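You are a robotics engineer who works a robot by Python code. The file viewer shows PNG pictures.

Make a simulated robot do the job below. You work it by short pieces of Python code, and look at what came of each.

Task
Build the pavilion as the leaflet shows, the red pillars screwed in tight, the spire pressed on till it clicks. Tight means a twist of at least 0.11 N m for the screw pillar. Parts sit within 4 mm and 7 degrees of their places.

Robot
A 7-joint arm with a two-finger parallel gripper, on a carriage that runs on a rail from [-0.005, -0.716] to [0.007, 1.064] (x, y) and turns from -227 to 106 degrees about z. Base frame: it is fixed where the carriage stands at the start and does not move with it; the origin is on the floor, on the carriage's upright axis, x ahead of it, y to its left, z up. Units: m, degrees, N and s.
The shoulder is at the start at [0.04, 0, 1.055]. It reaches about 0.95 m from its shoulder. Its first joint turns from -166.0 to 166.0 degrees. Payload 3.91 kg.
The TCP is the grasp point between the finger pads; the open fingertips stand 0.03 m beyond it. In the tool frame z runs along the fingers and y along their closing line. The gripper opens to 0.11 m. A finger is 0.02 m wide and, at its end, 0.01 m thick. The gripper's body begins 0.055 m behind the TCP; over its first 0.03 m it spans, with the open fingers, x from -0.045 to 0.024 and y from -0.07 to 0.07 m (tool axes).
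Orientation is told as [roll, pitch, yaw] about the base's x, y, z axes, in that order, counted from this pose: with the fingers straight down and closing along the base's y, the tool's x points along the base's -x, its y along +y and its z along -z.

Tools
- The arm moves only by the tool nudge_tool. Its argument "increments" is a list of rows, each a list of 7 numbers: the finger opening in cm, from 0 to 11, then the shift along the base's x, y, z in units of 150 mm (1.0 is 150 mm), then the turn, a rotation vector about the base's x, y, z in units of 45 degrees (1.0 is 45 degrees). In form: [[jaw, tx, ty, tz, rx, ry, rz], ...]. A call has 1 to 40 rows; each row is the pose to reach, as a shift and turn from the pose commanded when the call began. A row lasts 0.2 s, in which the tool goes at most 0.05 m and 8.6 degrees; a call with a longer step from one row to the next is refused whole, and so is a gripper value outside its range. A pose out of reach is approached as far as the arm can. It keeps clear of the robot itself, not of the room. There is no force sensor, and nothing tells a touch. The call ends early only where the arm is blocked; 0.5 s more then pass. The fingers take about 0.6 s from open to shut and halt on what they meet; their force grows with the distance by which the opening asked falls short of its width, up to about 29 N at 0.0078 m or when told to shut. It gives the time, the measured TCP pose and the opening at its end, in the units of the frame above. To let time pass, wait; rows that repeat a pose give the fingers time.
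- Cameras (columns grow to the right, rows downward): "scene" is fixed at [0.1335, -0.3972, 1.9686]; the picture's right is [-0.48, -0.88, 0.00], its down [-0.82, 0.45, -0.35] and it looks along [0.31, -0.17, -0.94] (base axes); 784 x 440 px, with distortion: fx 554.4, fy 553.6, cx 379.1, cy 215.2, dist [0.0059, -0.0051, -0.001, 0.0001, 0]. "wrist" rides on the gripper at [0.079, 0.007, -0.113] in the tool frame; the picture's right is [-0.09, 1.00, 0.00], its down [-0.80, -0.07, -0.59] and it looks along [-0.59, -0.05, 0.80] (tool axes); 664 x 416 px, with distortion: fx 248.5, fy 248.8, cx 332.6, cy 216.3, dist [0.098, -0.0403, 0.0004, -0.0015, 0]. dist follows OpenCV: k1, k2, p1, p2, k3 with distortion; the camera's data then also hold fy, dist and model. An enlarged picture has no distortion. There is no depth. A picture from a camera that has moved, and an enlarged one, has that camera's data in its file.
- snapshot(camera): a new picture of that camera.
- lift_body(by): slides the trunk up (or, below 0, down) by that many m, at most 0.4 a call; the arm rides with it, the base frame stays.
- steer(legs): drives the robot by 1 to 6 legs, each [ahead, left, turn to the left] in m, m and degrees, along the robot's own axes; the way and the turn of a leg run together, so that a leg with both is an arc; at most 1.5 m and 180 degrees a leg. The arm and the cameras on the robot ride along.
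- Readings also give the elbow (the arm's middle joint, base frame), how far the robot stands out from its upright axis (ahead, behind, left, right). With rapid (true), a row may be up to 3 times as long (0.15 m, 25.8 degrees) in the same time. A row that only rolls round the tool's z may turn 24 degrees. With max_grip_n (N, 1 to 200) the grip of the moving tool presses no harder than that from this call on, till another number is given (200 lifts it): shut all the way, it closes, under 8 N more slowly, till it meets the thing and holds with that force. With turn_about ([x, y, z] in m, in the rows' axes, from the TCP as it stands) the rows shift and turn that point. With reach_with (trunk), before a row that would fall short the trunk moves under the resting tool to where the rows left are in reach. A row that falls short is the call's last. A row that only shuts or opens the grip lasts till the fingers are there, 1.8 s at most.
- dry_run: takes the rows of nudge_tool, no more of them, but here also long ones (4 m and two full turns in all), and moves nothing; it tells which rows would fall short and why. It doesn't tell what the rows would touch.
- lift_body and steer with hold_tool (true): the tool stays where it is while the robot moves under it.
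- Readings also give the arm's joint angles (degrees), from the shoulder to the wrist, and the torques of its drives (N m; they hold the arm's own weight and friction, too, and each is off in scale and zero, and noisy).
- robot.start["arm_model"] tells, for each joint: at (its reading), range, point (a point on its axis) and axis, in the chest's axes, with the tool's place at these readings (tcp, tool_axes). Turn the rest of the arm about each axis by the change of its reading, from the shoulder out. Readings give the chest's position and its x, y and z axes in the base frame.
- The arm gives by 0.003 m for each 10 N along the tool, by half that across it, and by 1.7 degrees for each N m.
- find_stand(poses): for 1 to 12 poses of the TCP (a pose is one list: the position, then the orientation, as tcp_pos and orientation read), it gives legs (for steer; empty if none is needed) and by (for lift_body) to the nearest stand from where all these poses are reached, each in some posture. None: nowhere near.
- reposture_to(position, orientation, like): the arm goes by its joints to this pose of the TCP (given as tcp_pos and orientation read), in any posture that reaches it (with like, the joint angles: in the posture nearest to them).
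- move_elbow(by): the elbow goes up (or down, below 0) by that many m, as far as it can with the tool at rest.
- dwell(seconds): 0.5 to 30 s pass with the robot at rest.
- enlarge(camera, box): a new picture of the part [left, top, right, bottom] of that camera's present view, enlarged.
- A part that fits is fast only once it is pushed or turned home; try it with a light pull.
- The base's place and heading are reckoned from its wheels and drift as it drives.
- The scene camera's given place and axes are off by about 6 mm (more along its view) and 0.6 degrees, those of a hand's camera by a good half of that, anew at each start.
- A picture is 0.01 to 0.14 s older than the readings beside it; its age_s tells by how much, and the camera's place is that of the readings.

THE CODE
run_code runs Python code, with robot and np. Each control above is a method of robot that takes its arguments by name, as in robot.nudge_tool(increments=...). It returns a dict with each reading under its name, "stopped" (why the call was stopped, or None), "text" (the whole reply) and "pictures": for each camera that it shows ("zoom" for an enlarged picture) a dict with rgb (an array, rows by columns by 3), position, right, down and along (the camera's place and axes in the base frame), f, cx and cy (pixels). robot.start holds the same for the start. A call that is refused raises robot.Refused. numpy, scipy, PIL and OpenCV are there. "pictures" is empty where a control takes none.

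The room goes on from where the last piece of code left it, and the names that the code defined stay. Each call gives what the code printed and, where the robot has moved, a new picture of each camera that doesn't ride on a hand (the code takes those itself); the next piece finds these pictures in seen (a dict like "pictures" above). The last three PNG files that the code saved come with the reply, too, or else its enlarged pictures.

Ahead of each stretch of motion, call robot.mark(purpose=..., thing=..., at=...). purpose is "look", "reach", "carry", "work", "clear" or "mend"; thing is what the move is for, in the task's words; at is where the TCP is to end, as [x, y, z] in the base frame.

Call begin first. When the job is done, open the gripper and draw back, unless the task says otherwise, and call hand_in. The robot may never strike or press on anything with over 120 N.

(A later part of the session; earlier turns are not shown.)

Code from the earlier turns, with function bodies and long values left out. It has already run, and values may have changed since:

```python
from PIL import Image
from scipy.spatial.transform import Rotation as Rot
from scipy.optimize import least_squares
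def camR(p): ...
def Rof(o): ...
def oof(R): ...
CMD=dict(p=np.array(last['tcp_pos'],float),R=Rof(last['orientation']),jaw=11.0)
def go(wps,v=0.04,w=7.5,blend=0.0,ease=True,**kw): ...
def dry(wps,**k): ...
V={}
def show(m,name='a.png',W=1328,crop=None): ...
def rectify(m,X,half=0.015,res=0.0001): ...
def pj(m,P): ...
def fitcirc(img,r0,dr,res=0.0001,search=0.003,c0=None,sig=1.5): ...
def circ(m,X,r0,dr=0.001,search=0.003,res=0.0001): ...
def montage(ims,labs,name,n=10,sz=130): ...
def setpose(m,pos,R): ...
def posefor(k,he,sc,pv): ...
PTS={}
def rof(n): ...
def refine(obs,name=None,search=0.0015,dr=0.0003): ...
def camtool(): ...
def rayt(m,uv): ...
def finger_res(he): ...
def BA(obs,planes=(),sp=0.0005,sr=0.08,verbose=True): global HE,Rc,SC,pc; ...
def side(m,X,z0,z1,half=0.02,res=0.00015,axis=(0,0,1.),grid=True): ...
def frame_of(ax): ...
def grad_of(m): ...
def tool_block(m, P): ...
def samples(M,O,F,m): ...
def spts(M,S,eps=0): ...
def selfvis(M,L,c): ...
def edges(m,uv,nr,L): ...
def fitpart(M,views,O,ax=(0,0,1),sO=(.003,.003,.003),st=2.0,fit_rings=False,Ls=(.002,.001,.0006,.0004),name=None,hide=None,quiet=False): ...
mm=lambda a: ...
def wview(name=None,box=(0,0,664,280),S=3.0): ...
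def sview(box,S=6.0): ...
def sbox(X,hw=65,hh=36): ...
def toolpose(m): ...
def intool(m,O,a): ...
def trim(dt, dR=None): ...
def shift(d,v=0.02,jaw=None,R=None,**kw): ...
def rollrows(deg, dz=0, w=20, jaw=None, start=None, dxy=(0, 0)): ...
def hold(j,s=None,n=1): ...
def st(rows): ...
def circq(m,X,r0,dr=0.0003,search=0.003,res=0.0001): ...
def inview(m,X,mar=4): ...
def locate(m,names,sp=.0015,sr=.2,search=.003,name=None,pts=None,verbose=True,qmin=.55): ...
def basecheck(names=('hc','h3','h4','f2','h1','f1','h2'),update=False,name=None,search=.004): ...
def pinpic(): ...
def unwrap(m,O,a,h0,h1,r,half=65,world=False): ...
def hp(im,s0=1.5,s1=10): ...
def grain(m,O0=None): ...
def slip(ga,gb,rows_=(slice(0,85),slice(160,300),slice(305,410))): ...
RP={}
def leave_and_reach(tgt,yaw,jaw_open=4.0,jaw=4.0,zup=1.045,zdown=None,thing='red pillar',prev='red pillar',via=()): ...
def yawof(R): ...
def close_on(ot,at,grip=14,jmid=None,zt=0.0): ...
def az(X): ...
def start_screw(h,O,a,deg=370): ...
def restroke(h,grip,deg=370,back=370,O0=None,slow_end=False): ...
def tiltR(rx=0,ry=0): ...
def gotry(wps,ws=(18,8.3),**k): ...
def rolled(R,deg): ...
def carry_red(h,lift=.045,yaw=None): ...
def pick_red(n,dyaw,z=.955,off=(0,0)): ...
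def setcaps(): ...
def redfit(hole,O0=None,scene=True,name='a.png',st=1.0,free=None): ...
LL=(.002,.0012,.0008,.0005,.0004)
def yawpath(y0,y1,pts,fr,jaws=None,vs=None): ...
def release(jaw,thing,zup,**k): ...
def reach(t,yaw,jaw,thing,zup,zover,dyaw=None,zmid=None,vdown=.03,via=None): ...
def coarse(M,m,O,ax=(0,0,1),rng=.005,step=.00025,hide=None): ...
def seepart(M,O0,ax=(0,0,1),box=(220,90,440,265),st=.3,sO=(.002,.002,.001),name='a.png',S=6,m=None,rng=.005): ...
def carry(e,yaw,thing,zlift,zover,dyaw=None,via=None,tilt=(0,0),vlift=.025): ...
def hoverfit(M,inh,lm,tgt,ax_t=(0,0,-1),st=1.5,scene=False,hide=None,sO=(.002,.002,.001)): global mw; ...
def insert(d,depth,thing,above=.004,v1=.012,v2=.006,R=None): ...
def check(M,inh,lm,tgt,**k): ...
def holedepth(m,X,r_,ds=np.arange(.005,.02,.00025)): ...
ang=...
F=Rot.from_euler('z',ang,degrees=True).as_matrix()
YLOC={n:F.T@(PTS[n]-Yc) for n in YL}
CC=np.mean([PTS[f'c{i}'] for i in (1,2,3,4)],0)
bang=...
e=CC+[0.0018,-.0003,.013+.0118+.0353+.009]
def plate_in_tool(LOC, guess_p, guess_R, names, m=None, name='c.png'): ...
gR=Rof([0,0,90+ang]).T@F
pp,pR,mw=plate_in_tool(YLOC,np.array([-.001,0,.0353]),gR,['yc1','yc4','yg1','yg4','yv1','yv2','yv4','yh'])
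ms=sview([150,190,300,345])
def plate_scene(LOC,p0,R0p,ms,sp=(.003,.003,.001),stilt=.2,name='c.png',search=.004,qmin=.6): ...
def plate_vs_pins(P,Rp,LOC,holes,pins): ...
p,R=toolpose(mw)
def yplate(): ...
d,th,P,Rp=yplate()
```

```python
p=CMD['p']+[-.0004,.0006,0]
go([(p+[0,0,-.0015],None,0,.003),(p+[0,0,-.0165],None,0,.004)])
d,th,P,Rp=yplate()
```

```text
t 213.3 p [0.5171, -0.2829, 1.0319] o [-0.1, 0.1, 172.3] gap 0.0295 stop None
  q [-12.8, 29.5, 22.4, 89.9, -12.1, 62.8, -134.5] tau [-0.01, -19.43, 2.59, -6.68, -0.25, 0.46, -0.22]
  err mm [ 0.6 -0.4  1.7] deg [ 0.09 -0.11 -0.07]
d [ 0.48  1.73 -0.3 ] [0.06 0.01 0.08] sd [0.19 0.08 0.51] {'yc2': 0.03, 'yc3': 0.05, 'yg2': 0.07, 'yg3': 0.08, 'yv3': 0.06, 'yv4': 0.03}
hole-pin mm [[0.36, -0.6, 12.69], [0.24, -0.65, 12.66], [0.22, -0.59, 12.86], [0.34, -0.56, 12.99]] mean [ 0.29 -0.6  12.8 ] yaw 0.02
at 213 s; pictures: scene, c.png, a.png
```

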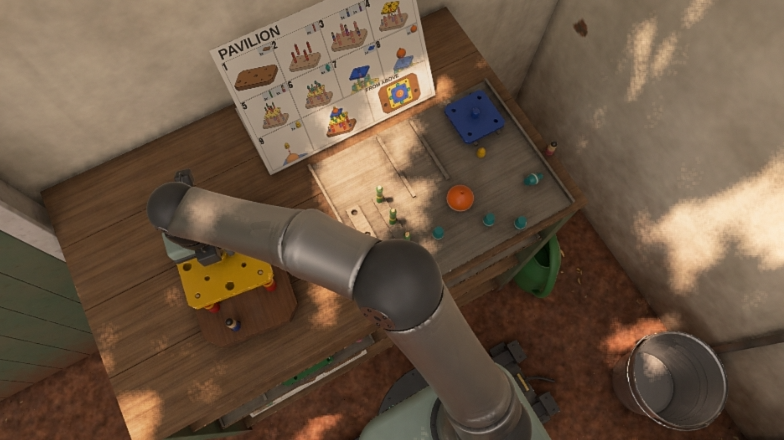

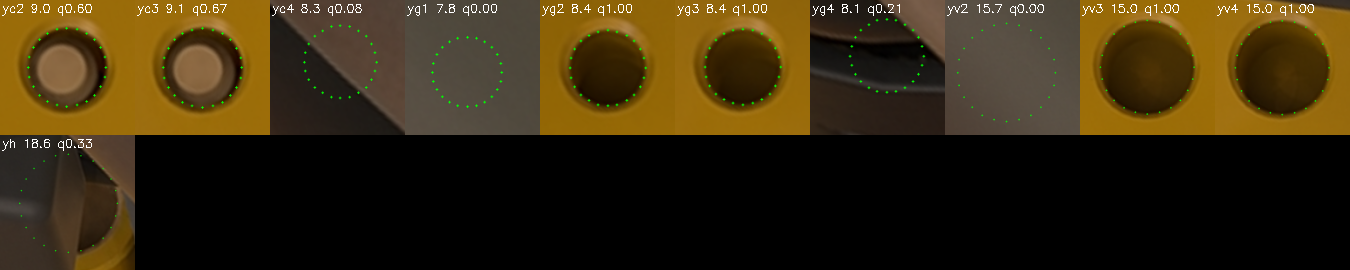

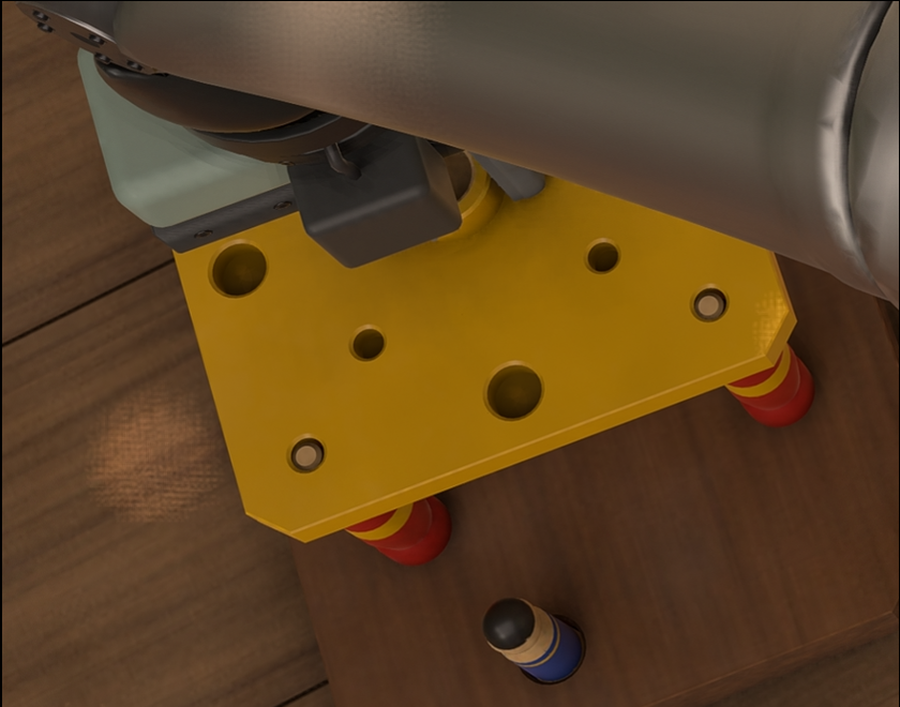

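```python
for k in 'EF': locate(V[k],['b1','b2','v2','v3','yc1','yc4','yv1'],name=None)
GRN=dict(prof=mm([(-60,7),(-53,7),(-50,6),(-38,7),(-20,7),(-8,6),(-6,7),(0,7),(0.01,4),(9,4),(10,3)]),rings=mm([(0,7),(-26,7),(-34,7),(-60,7),(9,4)]),sil=mm([(-38,-22,7,7),(-59,-54,7,7),(-5,-1,7,7),(1,8,4,4)]))
O,a,Mg=fitpart(GRN,[V['B'],V['C'],V['S']],[*PTS['g1'][:2],.9336],sO=(.003,.003,.0001),st=.3,fit_rings=True,name='a.png',Ls=LL)
O,a,Mg=fitpart(GRN,[V['A'],V['B'],V['S']],[*PTS['g4'][:2],.9336],sO=(.003,.003,.0001),st=.3,fit_rings=True,name='b.png',Ls=LL)
ims=[side(V['A'],PTS['g4'],.86,.95),side(V['B'],PTS['g1'],.86,.95),side(V['E'],PTS['v3'],.85,.94),side(V['C'],PTS['v3'],.85,.94),side(V['G'],PTS['v1'],.85,.94)]
Image.fromarray(np.hstack(ims)).save('c.png')
```

```text
locate d [-1.58 -0.7  -0.72] [ 0.02 -0.08 -0.08] {'b1': 0.04, 'v2': 0.11, 'v3': 0.08}
locate d [-0.01 -0.29  0.23] [-0.09  0.02  0.06] {'b1': 0.07, 'b2': 0.12, 'v2': 0.05, 'v3': 0.06, 'yc1': 0.06, 'yc4': 0.02, 'yv1': 0.02}
O [ 510.8234 -611.1417  933.5995] ax(deg) [ 0.02  0.07 57.3 ] sd [0.04 0.03 0.1 ] [0.06 0.07]
[[1.0, 6.99], [-26.27, 7.01], [-34.0, 7.13], [-60.86, 6.99], [8.92, 4.02]]
O [ 342.9434 -610.1984  933.5986] ax(deg) [-0.01  0.06 57.3 ] sd [0.03 0.04 0.1 ] [0.08 0.06]
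[[0.99, 6.97], [-26.33, 6.94], [-34.27, 7.04], [-60.91, 6.92], [8.95, 4.02]]
at 213 s; pictures: a.png, b.png, c.png
```

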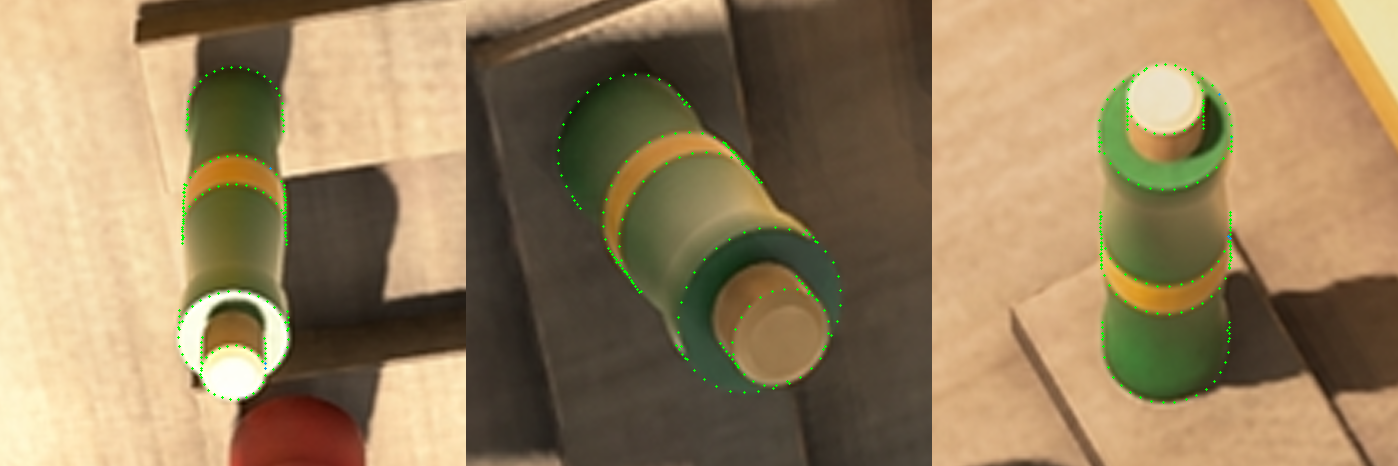

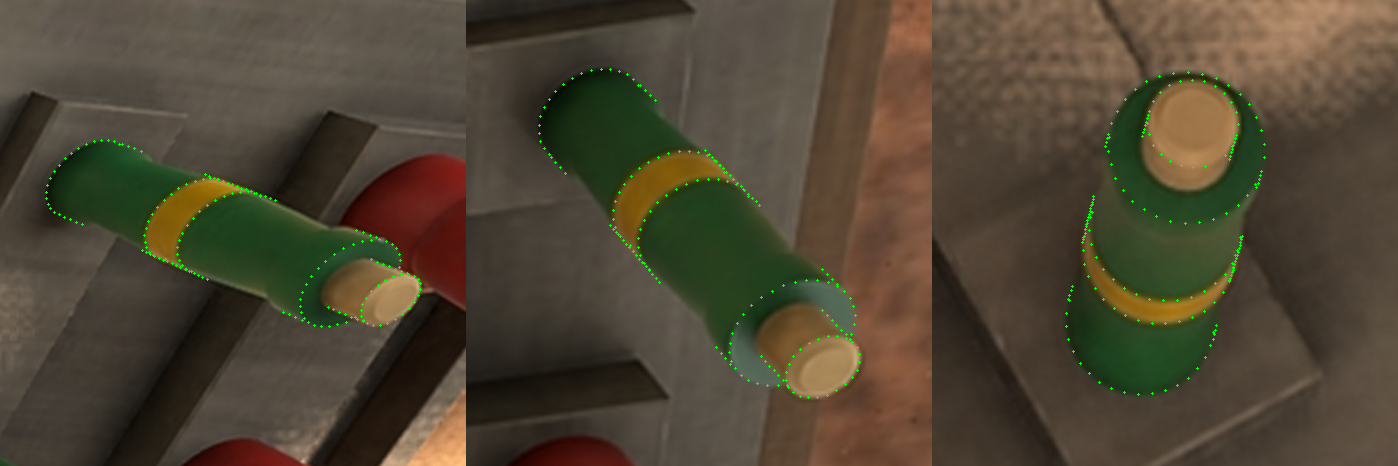

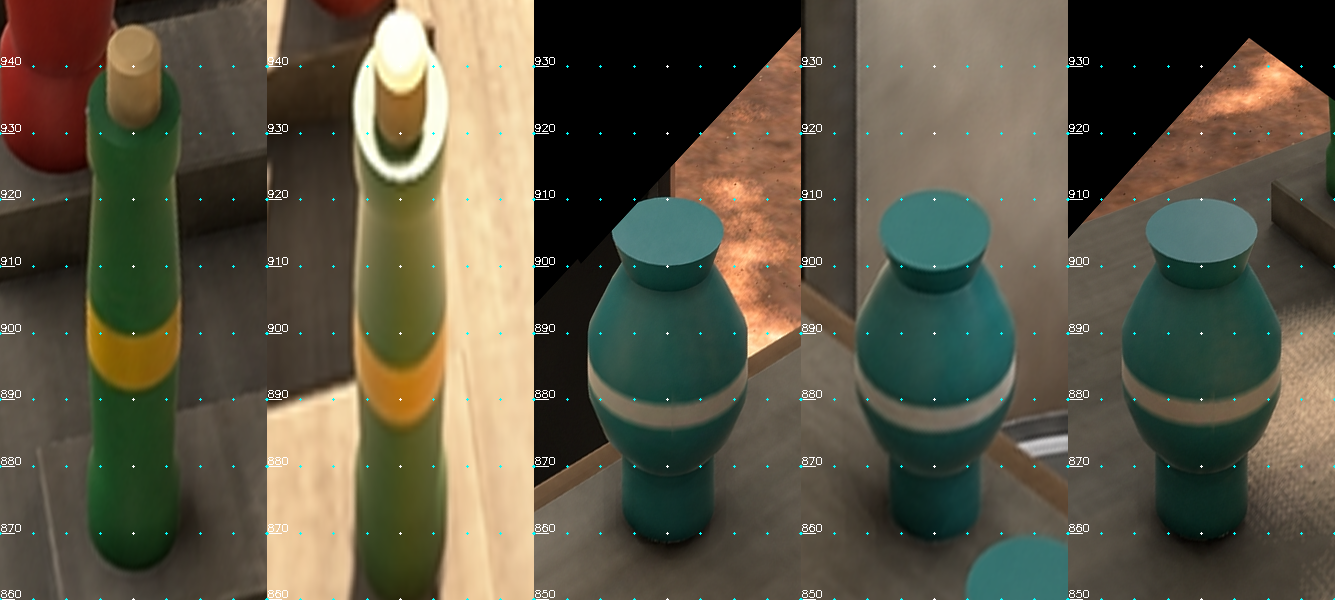

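```python
GRN=dict(prof=mm([(-61.9,7),(-54,7),(-51,6),(-39,7),(-21,7),(-9,6),(-7,7),(0,7),(0.01,4),(8,4),(9,3)]),rings=mm([(0,6.98),(-27.3,6.98),(-35.15,7.03),(-61.9,6.96),(7.95,4.02)]),sil=mm([(-38,-24,6.97,6.97),(-61,-56,6.96,6.96),(-5,-1,6.97,6.97),(1,7,4,4)]))
GP={'g1':np.array([.5108,-.6111,.9346]),'g4':np.array([.3429,-.6102,.9346])}
GP['g2']=GP['g1']+(GP['g4']-GP['g1'])/3; GP['g3']=GP['g1']+(GP['g4']-GP['g1'])*2/3
release(4.2,'yellow floor',1.065)
reach(GP['g1']+[.0005,0,.002],140,2.8,'green pillar',1.068,1.0,via=[.513,-.46,1.07])
m,ot,at=seepart(GRN,GP['g1'],box=(250,110,420,265))
ms=sview([150,180,290,335])
YP,YR=plate_scene(YLOC,P*[1,1,0]+[0,0,CC[2]+.013],Rot.from_euler('z',Rot.from_matrix(Rp).as_euler('xyz')[2]).as_matrix(),ms,sp=(.003,.003,.0003),stilt=.05)
plate_vs_pins(YP,YR,YLOC,['yc1','yc2','yc3','yc4'],['c1','c2','c3','c4']); show(ms,'b.png',W=800)
def setyellow():
    for n in YLOC: PTS[n]=YP+YR@YLOC[n]
setyellow(); print({n:PTS[n] for n in YLOC})
```

```text
t 213.9 p [0.5169, -0.2847, 1.0314] o [-0.1, 0.0, 172.3] gap 0.0417 stop None
  q [-12.8, 29.5, 22.4, 89.9, -12.2, 62.9, -134.4] tau [-1.31, -19.68, 3.78, -7.47, -0.03, -0.16, -0.2]
  err mm [ 0.4 -2.2  1.2] deg [ 0.1  -0.01 -0.07]
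13 rows; every row is in reach
t 217.5 p [0.5132, -0.6132, 0.9374] o [0.2, 0.2, 140.3] gap 0.0284 stop None
  q [13.7, 27.0, 7.7, 109.6, -5.5, 43.7, -143.4] tau [-0.8, -19.39, 1.75, -6.72, -0.08, 0.08, -0.27]
  err mm [ 1.9 -2.1  0.8] deg [-0.28 -0.03  0.3 ]
O [ 509.664  -610.9414  934.158 ] ax(deg) [-0.2  -0.03 57.3 ] sd [0.11 0.09 0.2 ] [0.05 0.06]
in tool [-1.94  0.4   2.71] [    0.3     5.  -1000. ]
d [ 0.09  0.65 -0.18] [ 0.03  0.04 -0.03] sd [0.09 0.03 0.22] {'yg1': 0.01, 'yg2': 0.05, 'yg3': 0.08, 'yg4': 0.06, 'yv1': 0.02, 'yv2': 0.02, 'yv3': 0.06, 'yv4': 0.04, 'yh': 0.04}
hole-pin mm [[0.41, 0.03, 12.79], [0.3, 0.04, 12.86], [0.35, 0.09, 12.81], [0.45, 0.06, 12.83]] mean [ 0.38  0.06 12.82] yaw -0.01
{'yc1': array([ 0.5658, -0.3468,  0.9964]), 'yc2': array([ 0.4508, -0.3315,  0.9965]), 'yc3': array([ 0.4662, -0.2165,  0.9965]), 'yc4': array([ 0.5812, -0.2319,  0.9965]), 'yg1': array([ 0.5452, -0.3199,  0.9964]), 'yg2': array([ 0.4778, -0.3109,  0.9965]), 'yg3': array([ 0.4867, -0.2435,  0.9964]), 'yg4': array([ 0.5542, -0.2526,  0.9964]), 'yv1': array([ 0.5774, -0.2899,  0.9964]), 'yv2': array([ 0.5077, -0.3432,  0.9964]), 'yv3': array([ 0.4545, -0.2735,  0.9964]), 'yv4': array([ 0.5242, -0.2203,  0.9964]), 'yh': array([ 0.516 , -0.2817,  1.0124])}
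at 218 s; pictures: scene, a.png, c.png, b.png
```

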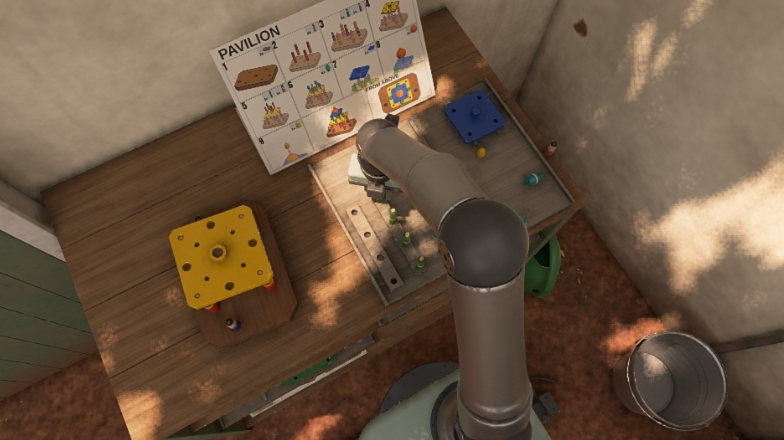

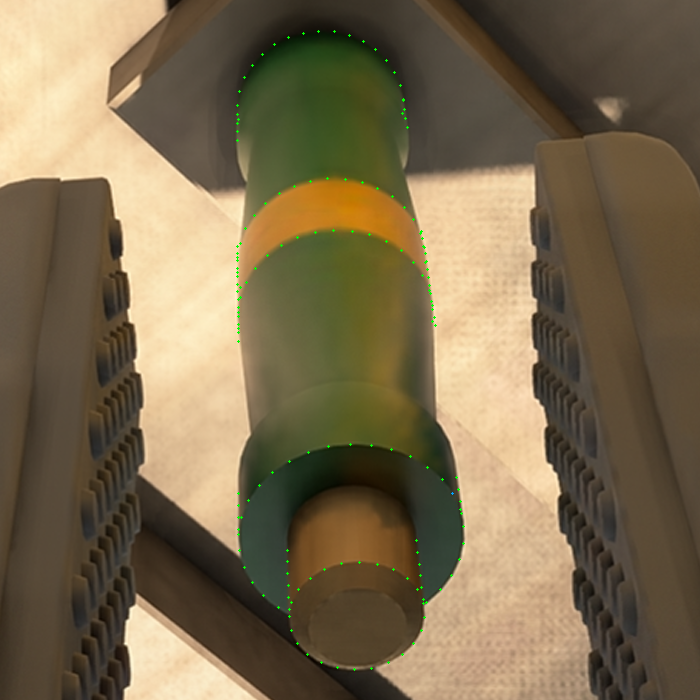

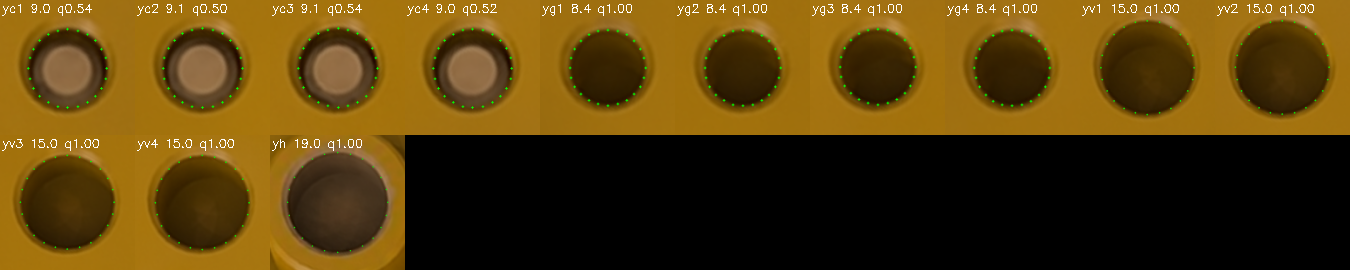

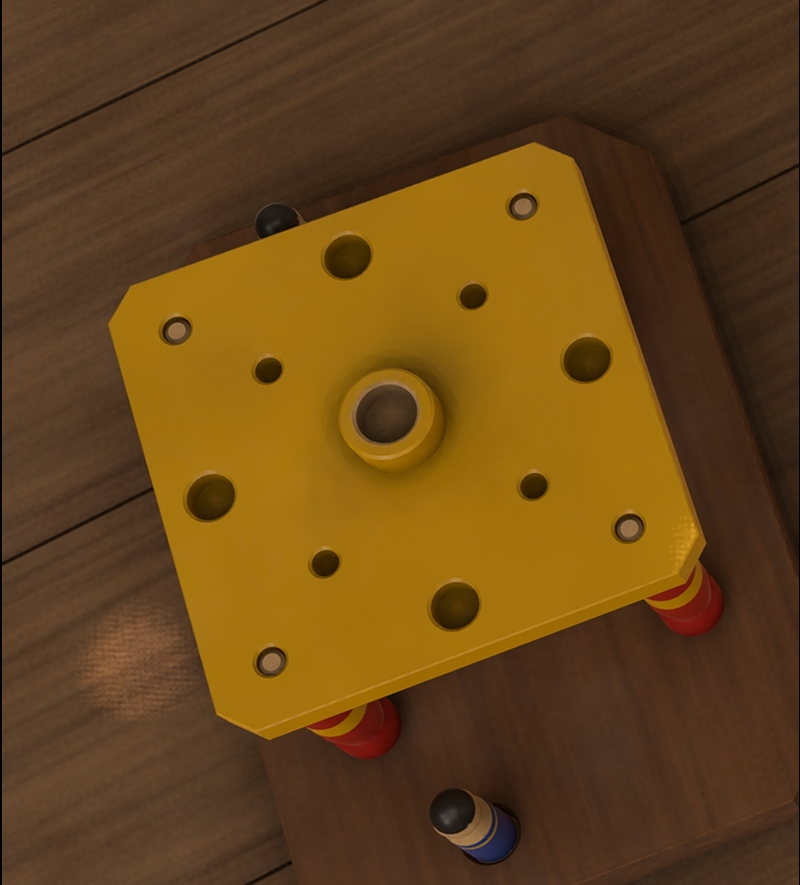

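```python
YLM=['yg1','yg2','yg3','yg4','yv1','yv2','yv3','yv4','yh','yc1','yc2','yc3','yc4']
YLM=['yg1','yg2','yg3','yg4','yv1','yv2','yv3','yv4','yh']
def carry_green(h,ot,yaw=172,off=(.0012,-.0003,.001)):
    carry(PTS[h]+off+[0,0,.0619+ot[2]+.015],yaw,'green pillar',1.08,1.105,vlift=.03,via=None)
    return greenfit(h,ot)
def greenfit(h,ot,scene=True,**k):
    global gO
    mw=wview(box=(0,0,664,280),S=4); locate(mw,[n for n in YLM],name='c.png',search=.004); show(mw,'b.png')
    m=wview(box=(250,110,420,265),S=6); setpose(m,mw['position'],camR(mw))
    p,R=toolpose(m); ax=-R[:,2]; O1=coarse(GRN,m,p+R@[0,0,ot[2]],ax,.003)
    O,a,_=fitpart(GRN,[m],O1,ax,sO=(.002,.002,.0003),st=1.0,name='a.png',Ls=(.0008,.0006,.0004,.0004),hide=lambda m,P:P[:,2]<PTS[h][2]+.001)
    d=O-a*.0619-PTS[h]; print('foot-hole mm',np.round(d*1000,2),'in tool',*[np.round(x*1000,2) for x in intool(m,O,a)],'tool',p,np.round(oof(R),2),'cmd',CMD['p'])
    return d,O,a
close_on(ot,at,grip=12,zt=.015)
d,O,a=carry_green('yg4',ot)
```

```text
t 218.8 p [0.5104, -0.6116, 0.9369] o [-0.2, 0.3, 140.3] gap 0.0132 stop None
  q [14.0, 26.7, 7.9, 110.0, -5.1, 43.3, -143.7] tau [-0.98, -18.97, 1.99, -6.88, -0.02, -0.01, -0.24]
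  err mm [ 0.8 -1.5  0.3] deg [-0.27 -0.19  0.3 ]
17 rows; every row is in reach
t 222.6 p [0.557, -0.2536, 1.0773] o [0.2, 0.1, 172.2] gap 0.0132 stop None
  q [-15.0, 35.4, 23.9, 73.1, -14.3, 74.3, -133.5] tau [-0.45, -23.36, 3.85, -7.84, -0.12, -0.06, -0.26]
  err mm [ 1.6 -0.7  0.3] deg [-0.21 -0.07  0.2 ]
locate d [-0.5  -0.06 -1.32] [ 0.01 -0.   -0.04] {'yg1': 0.03, 'yg2': 0.01, 'yv1': 0.02, 'yv2': 0.01}
O [ 556.7006 -253.0707 1074.4143] ax(deg) [ 0.05  0.15 57.3 ] sd [0.13 0.02 0.19] [0.03 0.07]
foot-hole mm [ 2.42 -0.68 16.1 ] in tool [-0.24  0.03  2.76] [    1.73    -0.93 -1000.  ] tool [ 0.5569 -0.2531  1.0772] [  0.1    0.07 172.12] cmd [ 0.5554 -0.2529  1.077 ]
at 223 s; pictures: scene, c.png, b.png, a.png
```

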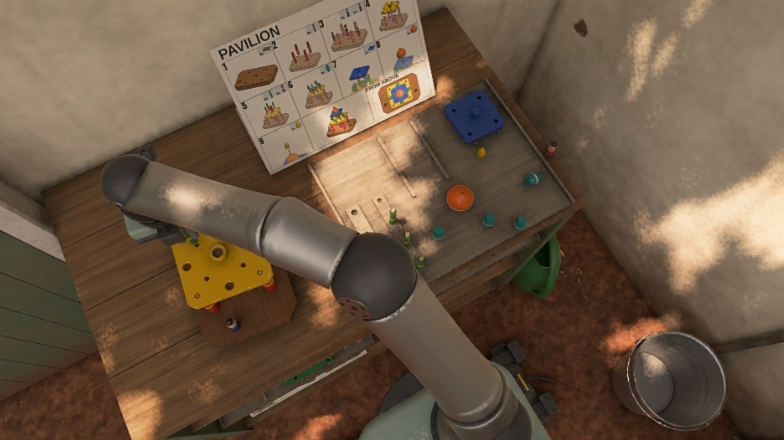

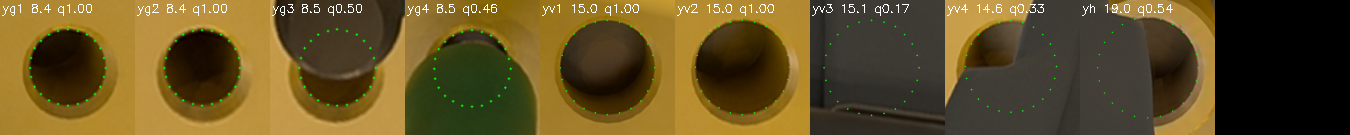

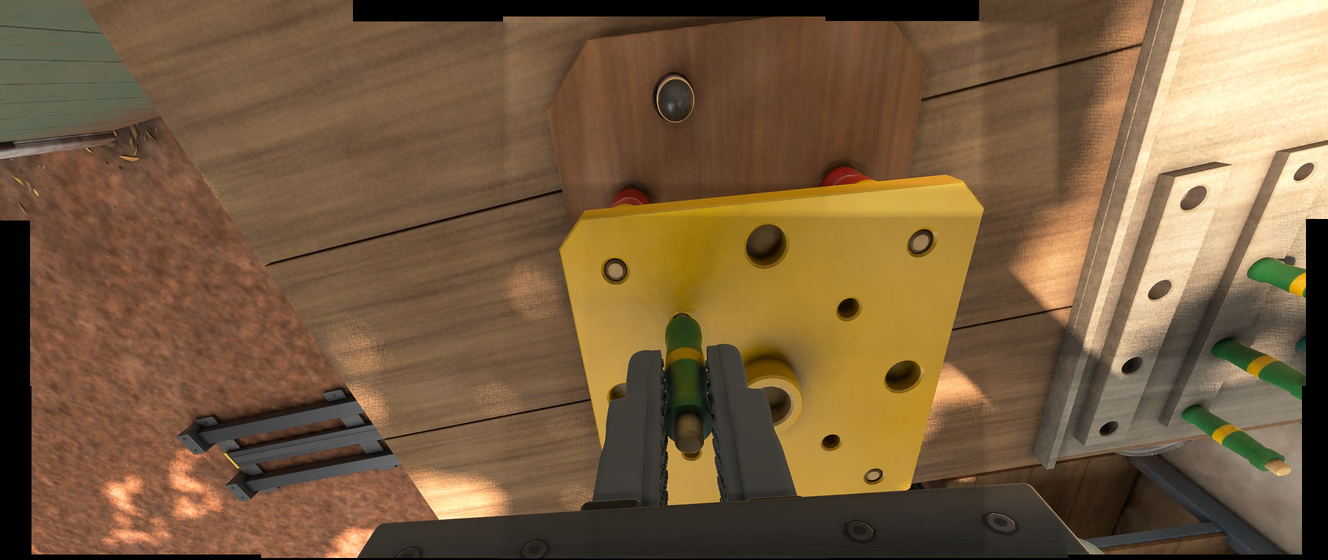

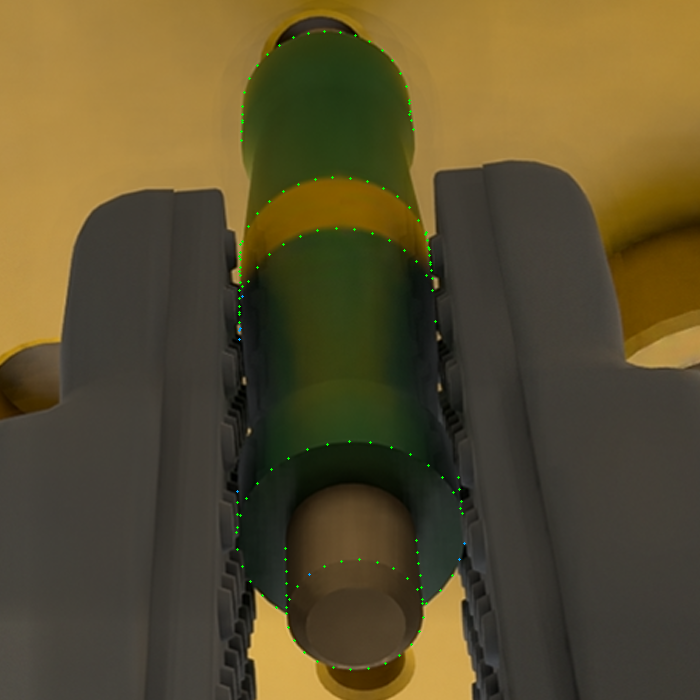

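```python
def approach(d,h,thing,gain=1.0):
    e=CMD['p']+[-gain*d[0],-gain*d[1],h-d[2]]; robot.mark(purpose='carry',thing=thing,at=[float(x) for x in e]); return go([(e,None,0)],v=.006)
approach(d,.0118,'green pillar',gain=.85)
d,O,a=greenfit('yg4',ot)
```

```text
t 223.3 p [0.5545, -0.2541, 1.0734] o [0.2, 0.1, 172.2] gap 0.0132 stop None
  q [-15.0, 35.2, 24.0, 74.2, -14.3, 73.4, -133.3] tau [-1.07, -23.14, 4.01, -8.32, -0.06, 0.04, -0.23]
  err mm [ 1.1 -1.8  0.7] deg [-0.21 -0.07  0.2 ]
locate d [ 0.48  0.89 -0.64] [-0.03  0.06  0.13] {'yg1': 0.04, 'yg2': 0.02, 'yg3': 0.02, 'yv1': 0.01, 'yv2': 0.01}
O [ 554.1822 -252.8917 1070.2813] ax(deg) [-0.07  0.12 57.3 ] sd [0.13 0.02 0.19] [0.03 0.07]
foot-hole mm [ 0.04 -0.46 11.97] in tool [-0.25  0.03  2.77] [    1.07    -0.85 -1000.  ] tool [ 0.5544 -0.2529  1.0731] [  0.06   0.15 172.06] cmd [ 0.5534 -0.2523  1.0727]
at 223 s; pictures: scene, c.png, b.png, a.png
```

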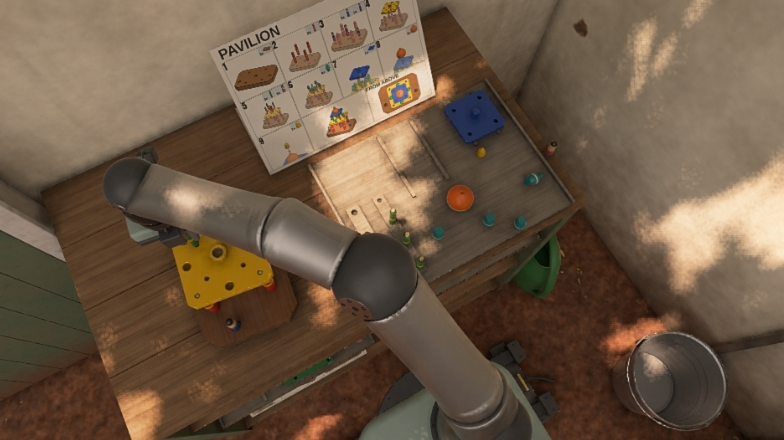

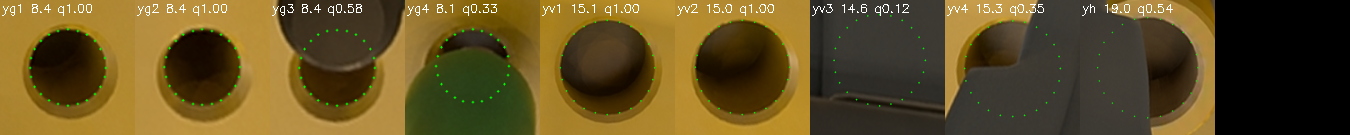

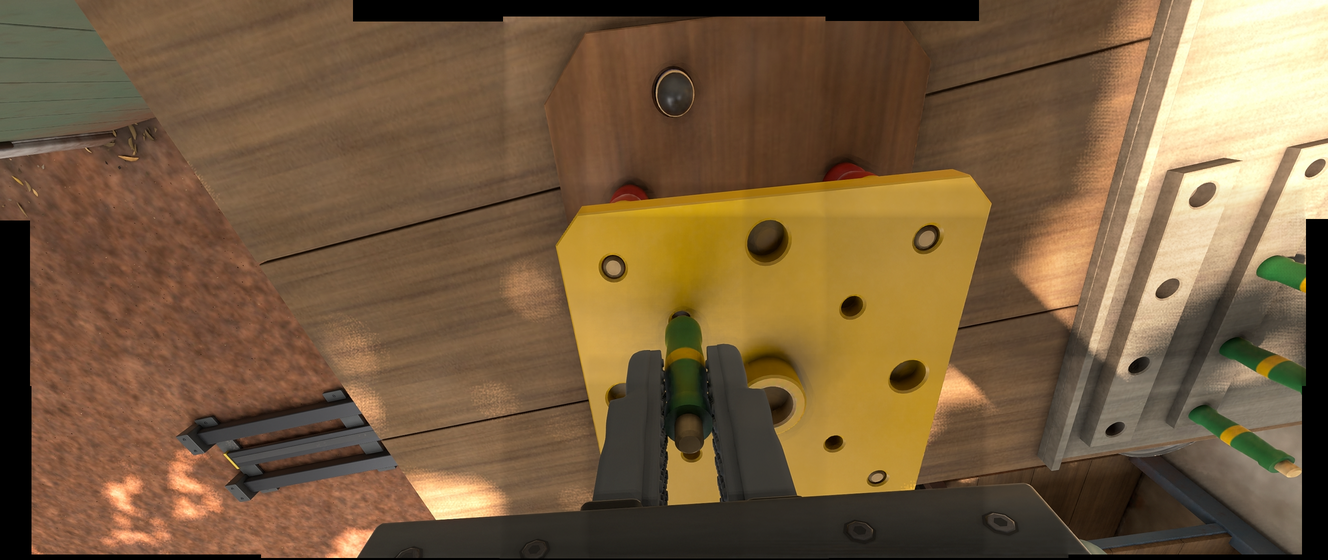

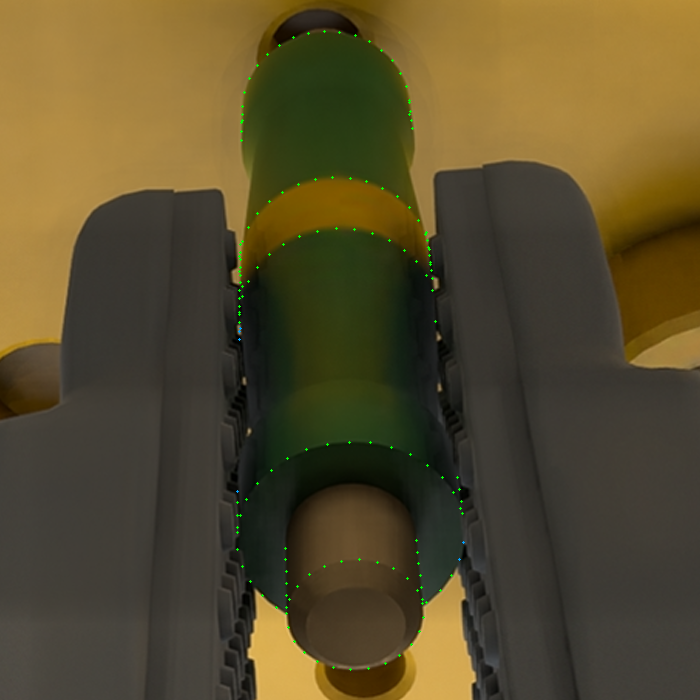

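```python
def seat(d,h,thing,gain=.7,v=.004):
    e=CMD['p']+[-gain*d[0],-gain*d[1],h-d[2]]; robot.mark(purpose='carry',thing=thing,at=[float(x) for x in e])
    return go([(CMD['p']+[-gain*d[0],-gain*d[1],-.001],None,0,.003),(e,None,0,v)])
seat(d,-.0006,'green pillar')
d,O,a=greenfit('yg4',ot)
```

```text
t 224.7 p [0.5547, -0.2544, 1.0628] o [0.1, 0.1, 172.2] gap 0.0132 stop None
  q [-14.9, 35.6, 23.9, 75.3, -14.5, 71.9, -133.1] tau [-1.0, -20.6, 3.35, -6.12, -0.2, -0.13, -0.18]
  err mm [ 1.4 -2.4  2.7] deg [-0.11 -0.09  0.2 ]
locate d [ 0.41  1.2  -0.33] [-0.05  0.06 -0.02] {'yg1': 0.03, 'yg2': 0.03, 'yg3': 0.02, 'yv1': 0.0, 'yv2': 0.0}
O [ 554.2035 -252.7313 1059.1436] ax(deg) [-0.16  0.06 57.3 ] sd [0.13 0.03 0.2 ] [0.04 0.1 ]
foot-hole mm [ 0.15 -0.24  0.83] in tool [-0.31  0.04  2.87] [   -0.83    -0.18 -1000.  ] tool [ 0.5545 -0.2527  1.062 ] [  0.02   0.12 172.01] cmd [ 0.5533 -0.252   1.0601]
at 225 s; pictures: scene, c.png, b.png, a.png
```

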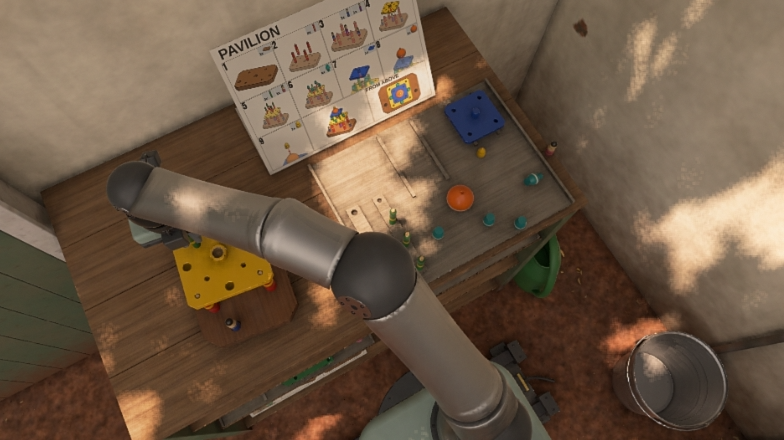

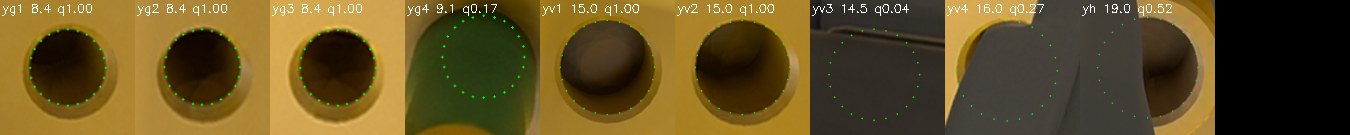

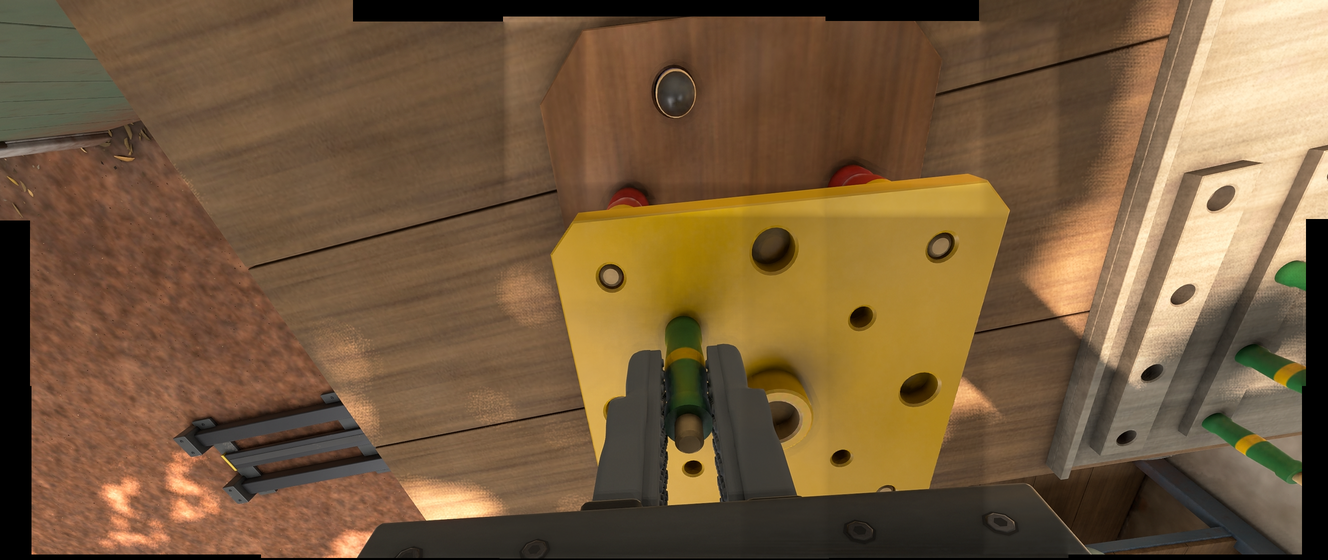

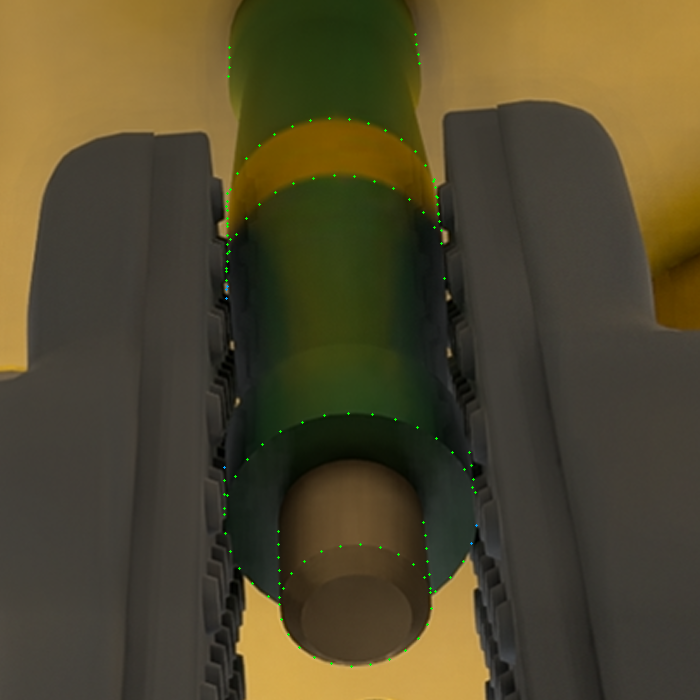

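```python
def next_green(g,h,prevh,yaw=172):
    YLM.remove(prevh)
    release(2.8,'green pillar',1.115)
    t=GP[g]; reach(t+[0,.0005,.001],140,2.8,'green pillar',1.115,1.0,via=[(t[0]+CMD['p'][0])/2,-.42,1.115])
    m,ot,at=seepart(GRN,t,box=(250,110,420,265))
    assert np.hypot(*ot[:2])<.004
    close_on(ot,at,grip=12,zt=.015)
    d,O,a=carry_green(h,ot,yaw=yaw,off=(-.0005,0,0))
    return ot,d
ot,d=next_green('g2','yg3','yg4')
```

```text
t 225.3 p [0.5547, -0.2542, 1.0598] o [0.1, 0.1, 172.2] gap 0.0285 stop None
  q [-14.9, 35.6, 23.9, 75.6, -14.5, 71.6, -133.0] tau [-1.24, -23.87, 4.27, -7.98, -0.07, 0.0, -0.19]
  err mm [ 1.4 -2.2 -0.3] deg [-0.11 -0.09  0.2 ]
15 rows; every row is in reach
t 228.7 p [0.4573, -0.6123, 0.937] o [0.1, 0.2, 140.1] gap 0.0285 stop None
  q [15.9, 20.7, 8.7, 120.3, -5.3, 39.3, -144.2] tau [-0.76, -16.76, 1.57, -6.12, -0.09, 0.0, -0.25]
  err mm [ 2.5 -2.   1.4] deg [-0.21 -0.09  0.1 ]
O [ 454.8226 -609.0341  934.3568] ax(deg) [-0.13  0.02 57.3 ] sd [0.11 0.09 0.21] [0.06 0.06]
in tool [-1.96  0.44  2.07] [   -0.1     5.8 -1000. ]
t 229.9 p [0.4544, -0.6096, 0.9362] o [-0.2, 0.1, 140.0] gap 0.0135 stop None
  q [16.2, 20.4, 8.9, 120.8, -4.8, 38.9, -144.5] tau [-0.55, -16.81, 1.69, -6.08, -0.09, 0.0, -0.23]
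  err mm [ 1.3 -0.3  0.6] deg [-0.16  0.01 -0.  ]
18 rows; every row is in reach
t 233.9 p [0.4874, -0.2443, 1.0766] o [-0.2, 0.2, 172.0] gap 0.0134 stop None
  q [-15.7, 27.1, 25.8, 87.0, -12.3, 68.6, -128.7] tau [-0.95, -20.53, 3.69, -8.07, -0.08, 0.0, -0.19]
  err mm [ 1.2 -0.8  1.2] deg [ 0.17 -0.23  0.  ]
locate d [ 0.06  0.56 -0.55] [-0.04  0.07 -0.06] {'yg1': 0.03, 'yg2': 0.01, 'yv2': 0.01, 'yv3': 0.02, 'yv4': 0.04, 'yh': 0.02}
O [ 488.8955 -242.7071 1073.6686] ax(deg) [-0.11 -0.   57.3 ] sd [0.13 0.03 0.2 ] [0.03 0.08]
foot-hole mm [ 2.26  0.76 15.33] in tool [0.6  0.08 2.13] [    0.28     0.1  -1000.  ] tool [ 0.4883 -0.2425  1.0758] [ -0.01   0.12 171.89] cmd [ 0.4862 -0.2435  1.0754]
at 234 s; pictures: scene, c.png, b.png, a.png
```

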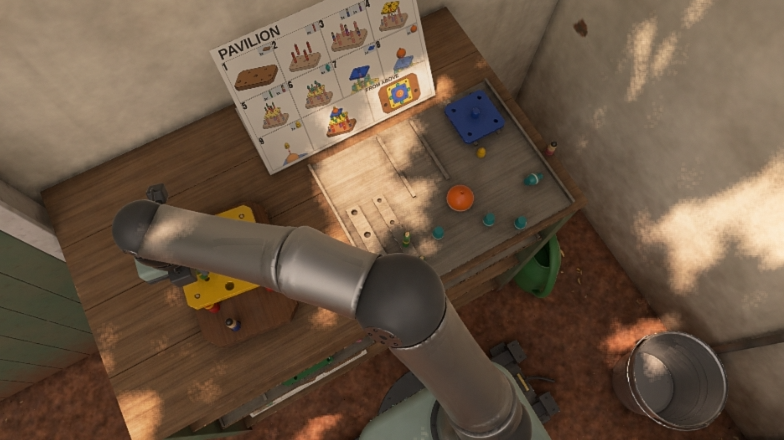

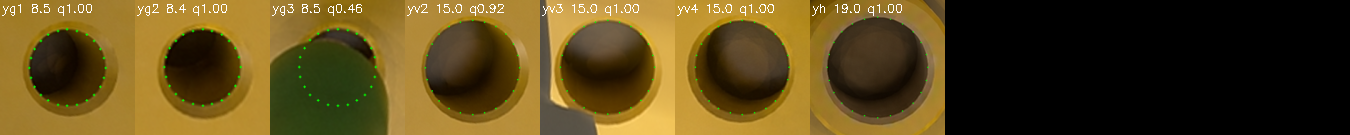

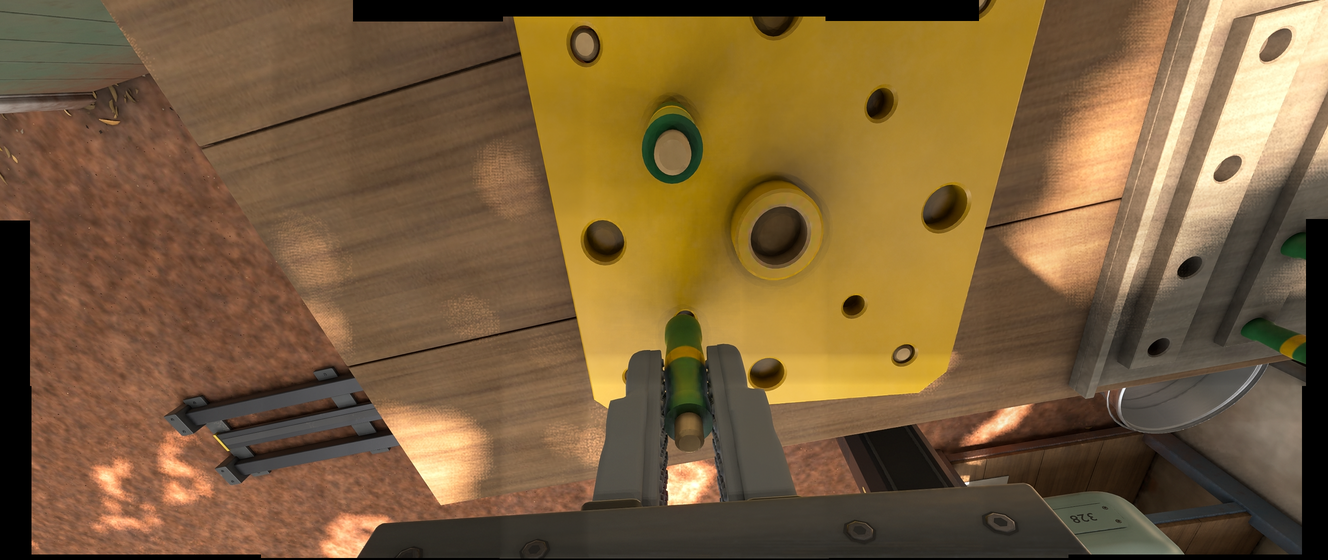

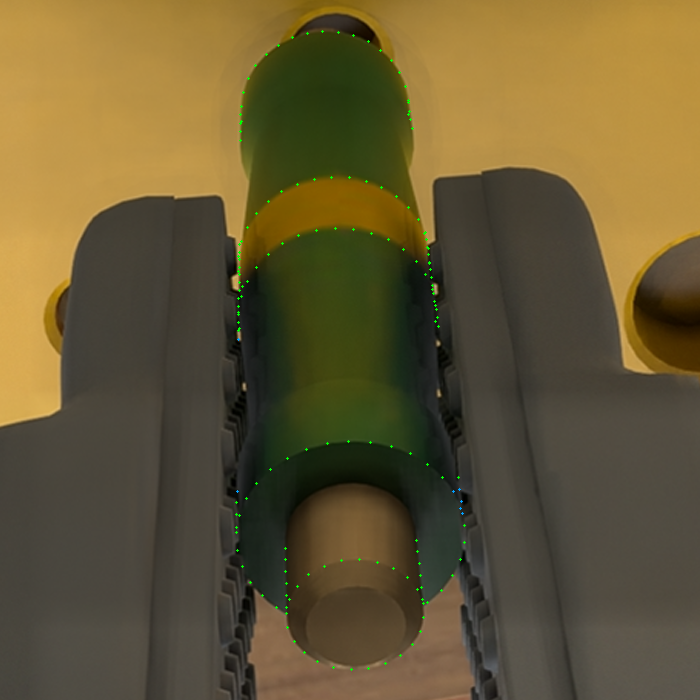

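```python
def finish_green(h,ot,d):
    if np.hypot(*d[:2])>.0008:
        approach(d,.0118,'green pillar',gain=.8); d,O,a=greenfit(h,ot)
    assert np.hypot(*d[:2])<.0013
    seat(d,-.0004,'green pillar'); d,O,a=greenfit(h,ot); return d
d=finish_green('yg3',ot,d)
```

```text
t 234.6 p [0.4866, -0.2454, 1.0722] o [-0.2, 0.2, 172.0] gap 0.0134 stop None
  q [-15.5, 26.9, 25.8, 87.9, -12.3, 67.8, -128.7] tau [-0.84, -19.92, 3.78, -8.13, -0.05, -0.01, -0.27]
  err mm [ 2.2 -1.3  0.3] deg [ 0.17 -0.23  0.  ]
locate d [ 1.92 -0.58 -0.29] [-0.1   0.07 -0.1 ] {'yg1': 0.03, 'yg2': 0.02, 'yv2': 0.01, 'yv3': 0.04, 'yv4': 0.05, 'yh': 0.02}
O [ 487.1066 -244.2554 1069.68  ] ax(deg) [-0.15 -0.01 57.3 ] sd [0.13 0.03 0.2 ] [0.04 0.08]
foot-hole mm [ 0.52 -0.77 11.34] in tool [0.6  0.07 2.14] [    0.1      0.35 -1000.  ] tool [ 0.4865 -0.2441  1.0718] [ -0.01   0.15 171.9 ] cmd [ 0.4844 -0.2441  1.0719]
t 235.9 p [0.4853, -0.2454, 1.0618] o [0.2, 0.1, 172.0] gap 0.0134 stop None
  q [-15.7, 27.5, 25.7, 88.8, -12.8, 66.6, -128.3] tau [-0.88, -18.18, 3.47, -7.21, -0.15, 0.04, -0.24]
  err mm [ 1.2 -1.9  1.7] deg [-0.21 -0.07 -0.  ]
locate d [ 0.38  0.32 -2.  ] [-0.15  0.06 -0.1 ] {'yg1': 0.02, 'yg2': 0.02, 'yv2': 0.0, 'yv3': 0.02, 'yv4': 0.05, 'yh': 0.03}
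O [ 486.5495 -243.7358 1059.2525] ax(deg) [-0.11  0.06 57.3 ] sd [0.14 0.03 0.21] [0.04 0.1 ]
foot-hole mm [-0.08 -0.33  0.91] in tool [0.6  0.07 2.11] [   -0.27     2.33 -1000.  ] tool [ 0.486  -0.2436  1.0614] [  0.18   0.1  171.76] cmd [ 0.4841 -0.2435  1.0601]
at 236 s; pictures: scene, c.png, b.png, a.png
```

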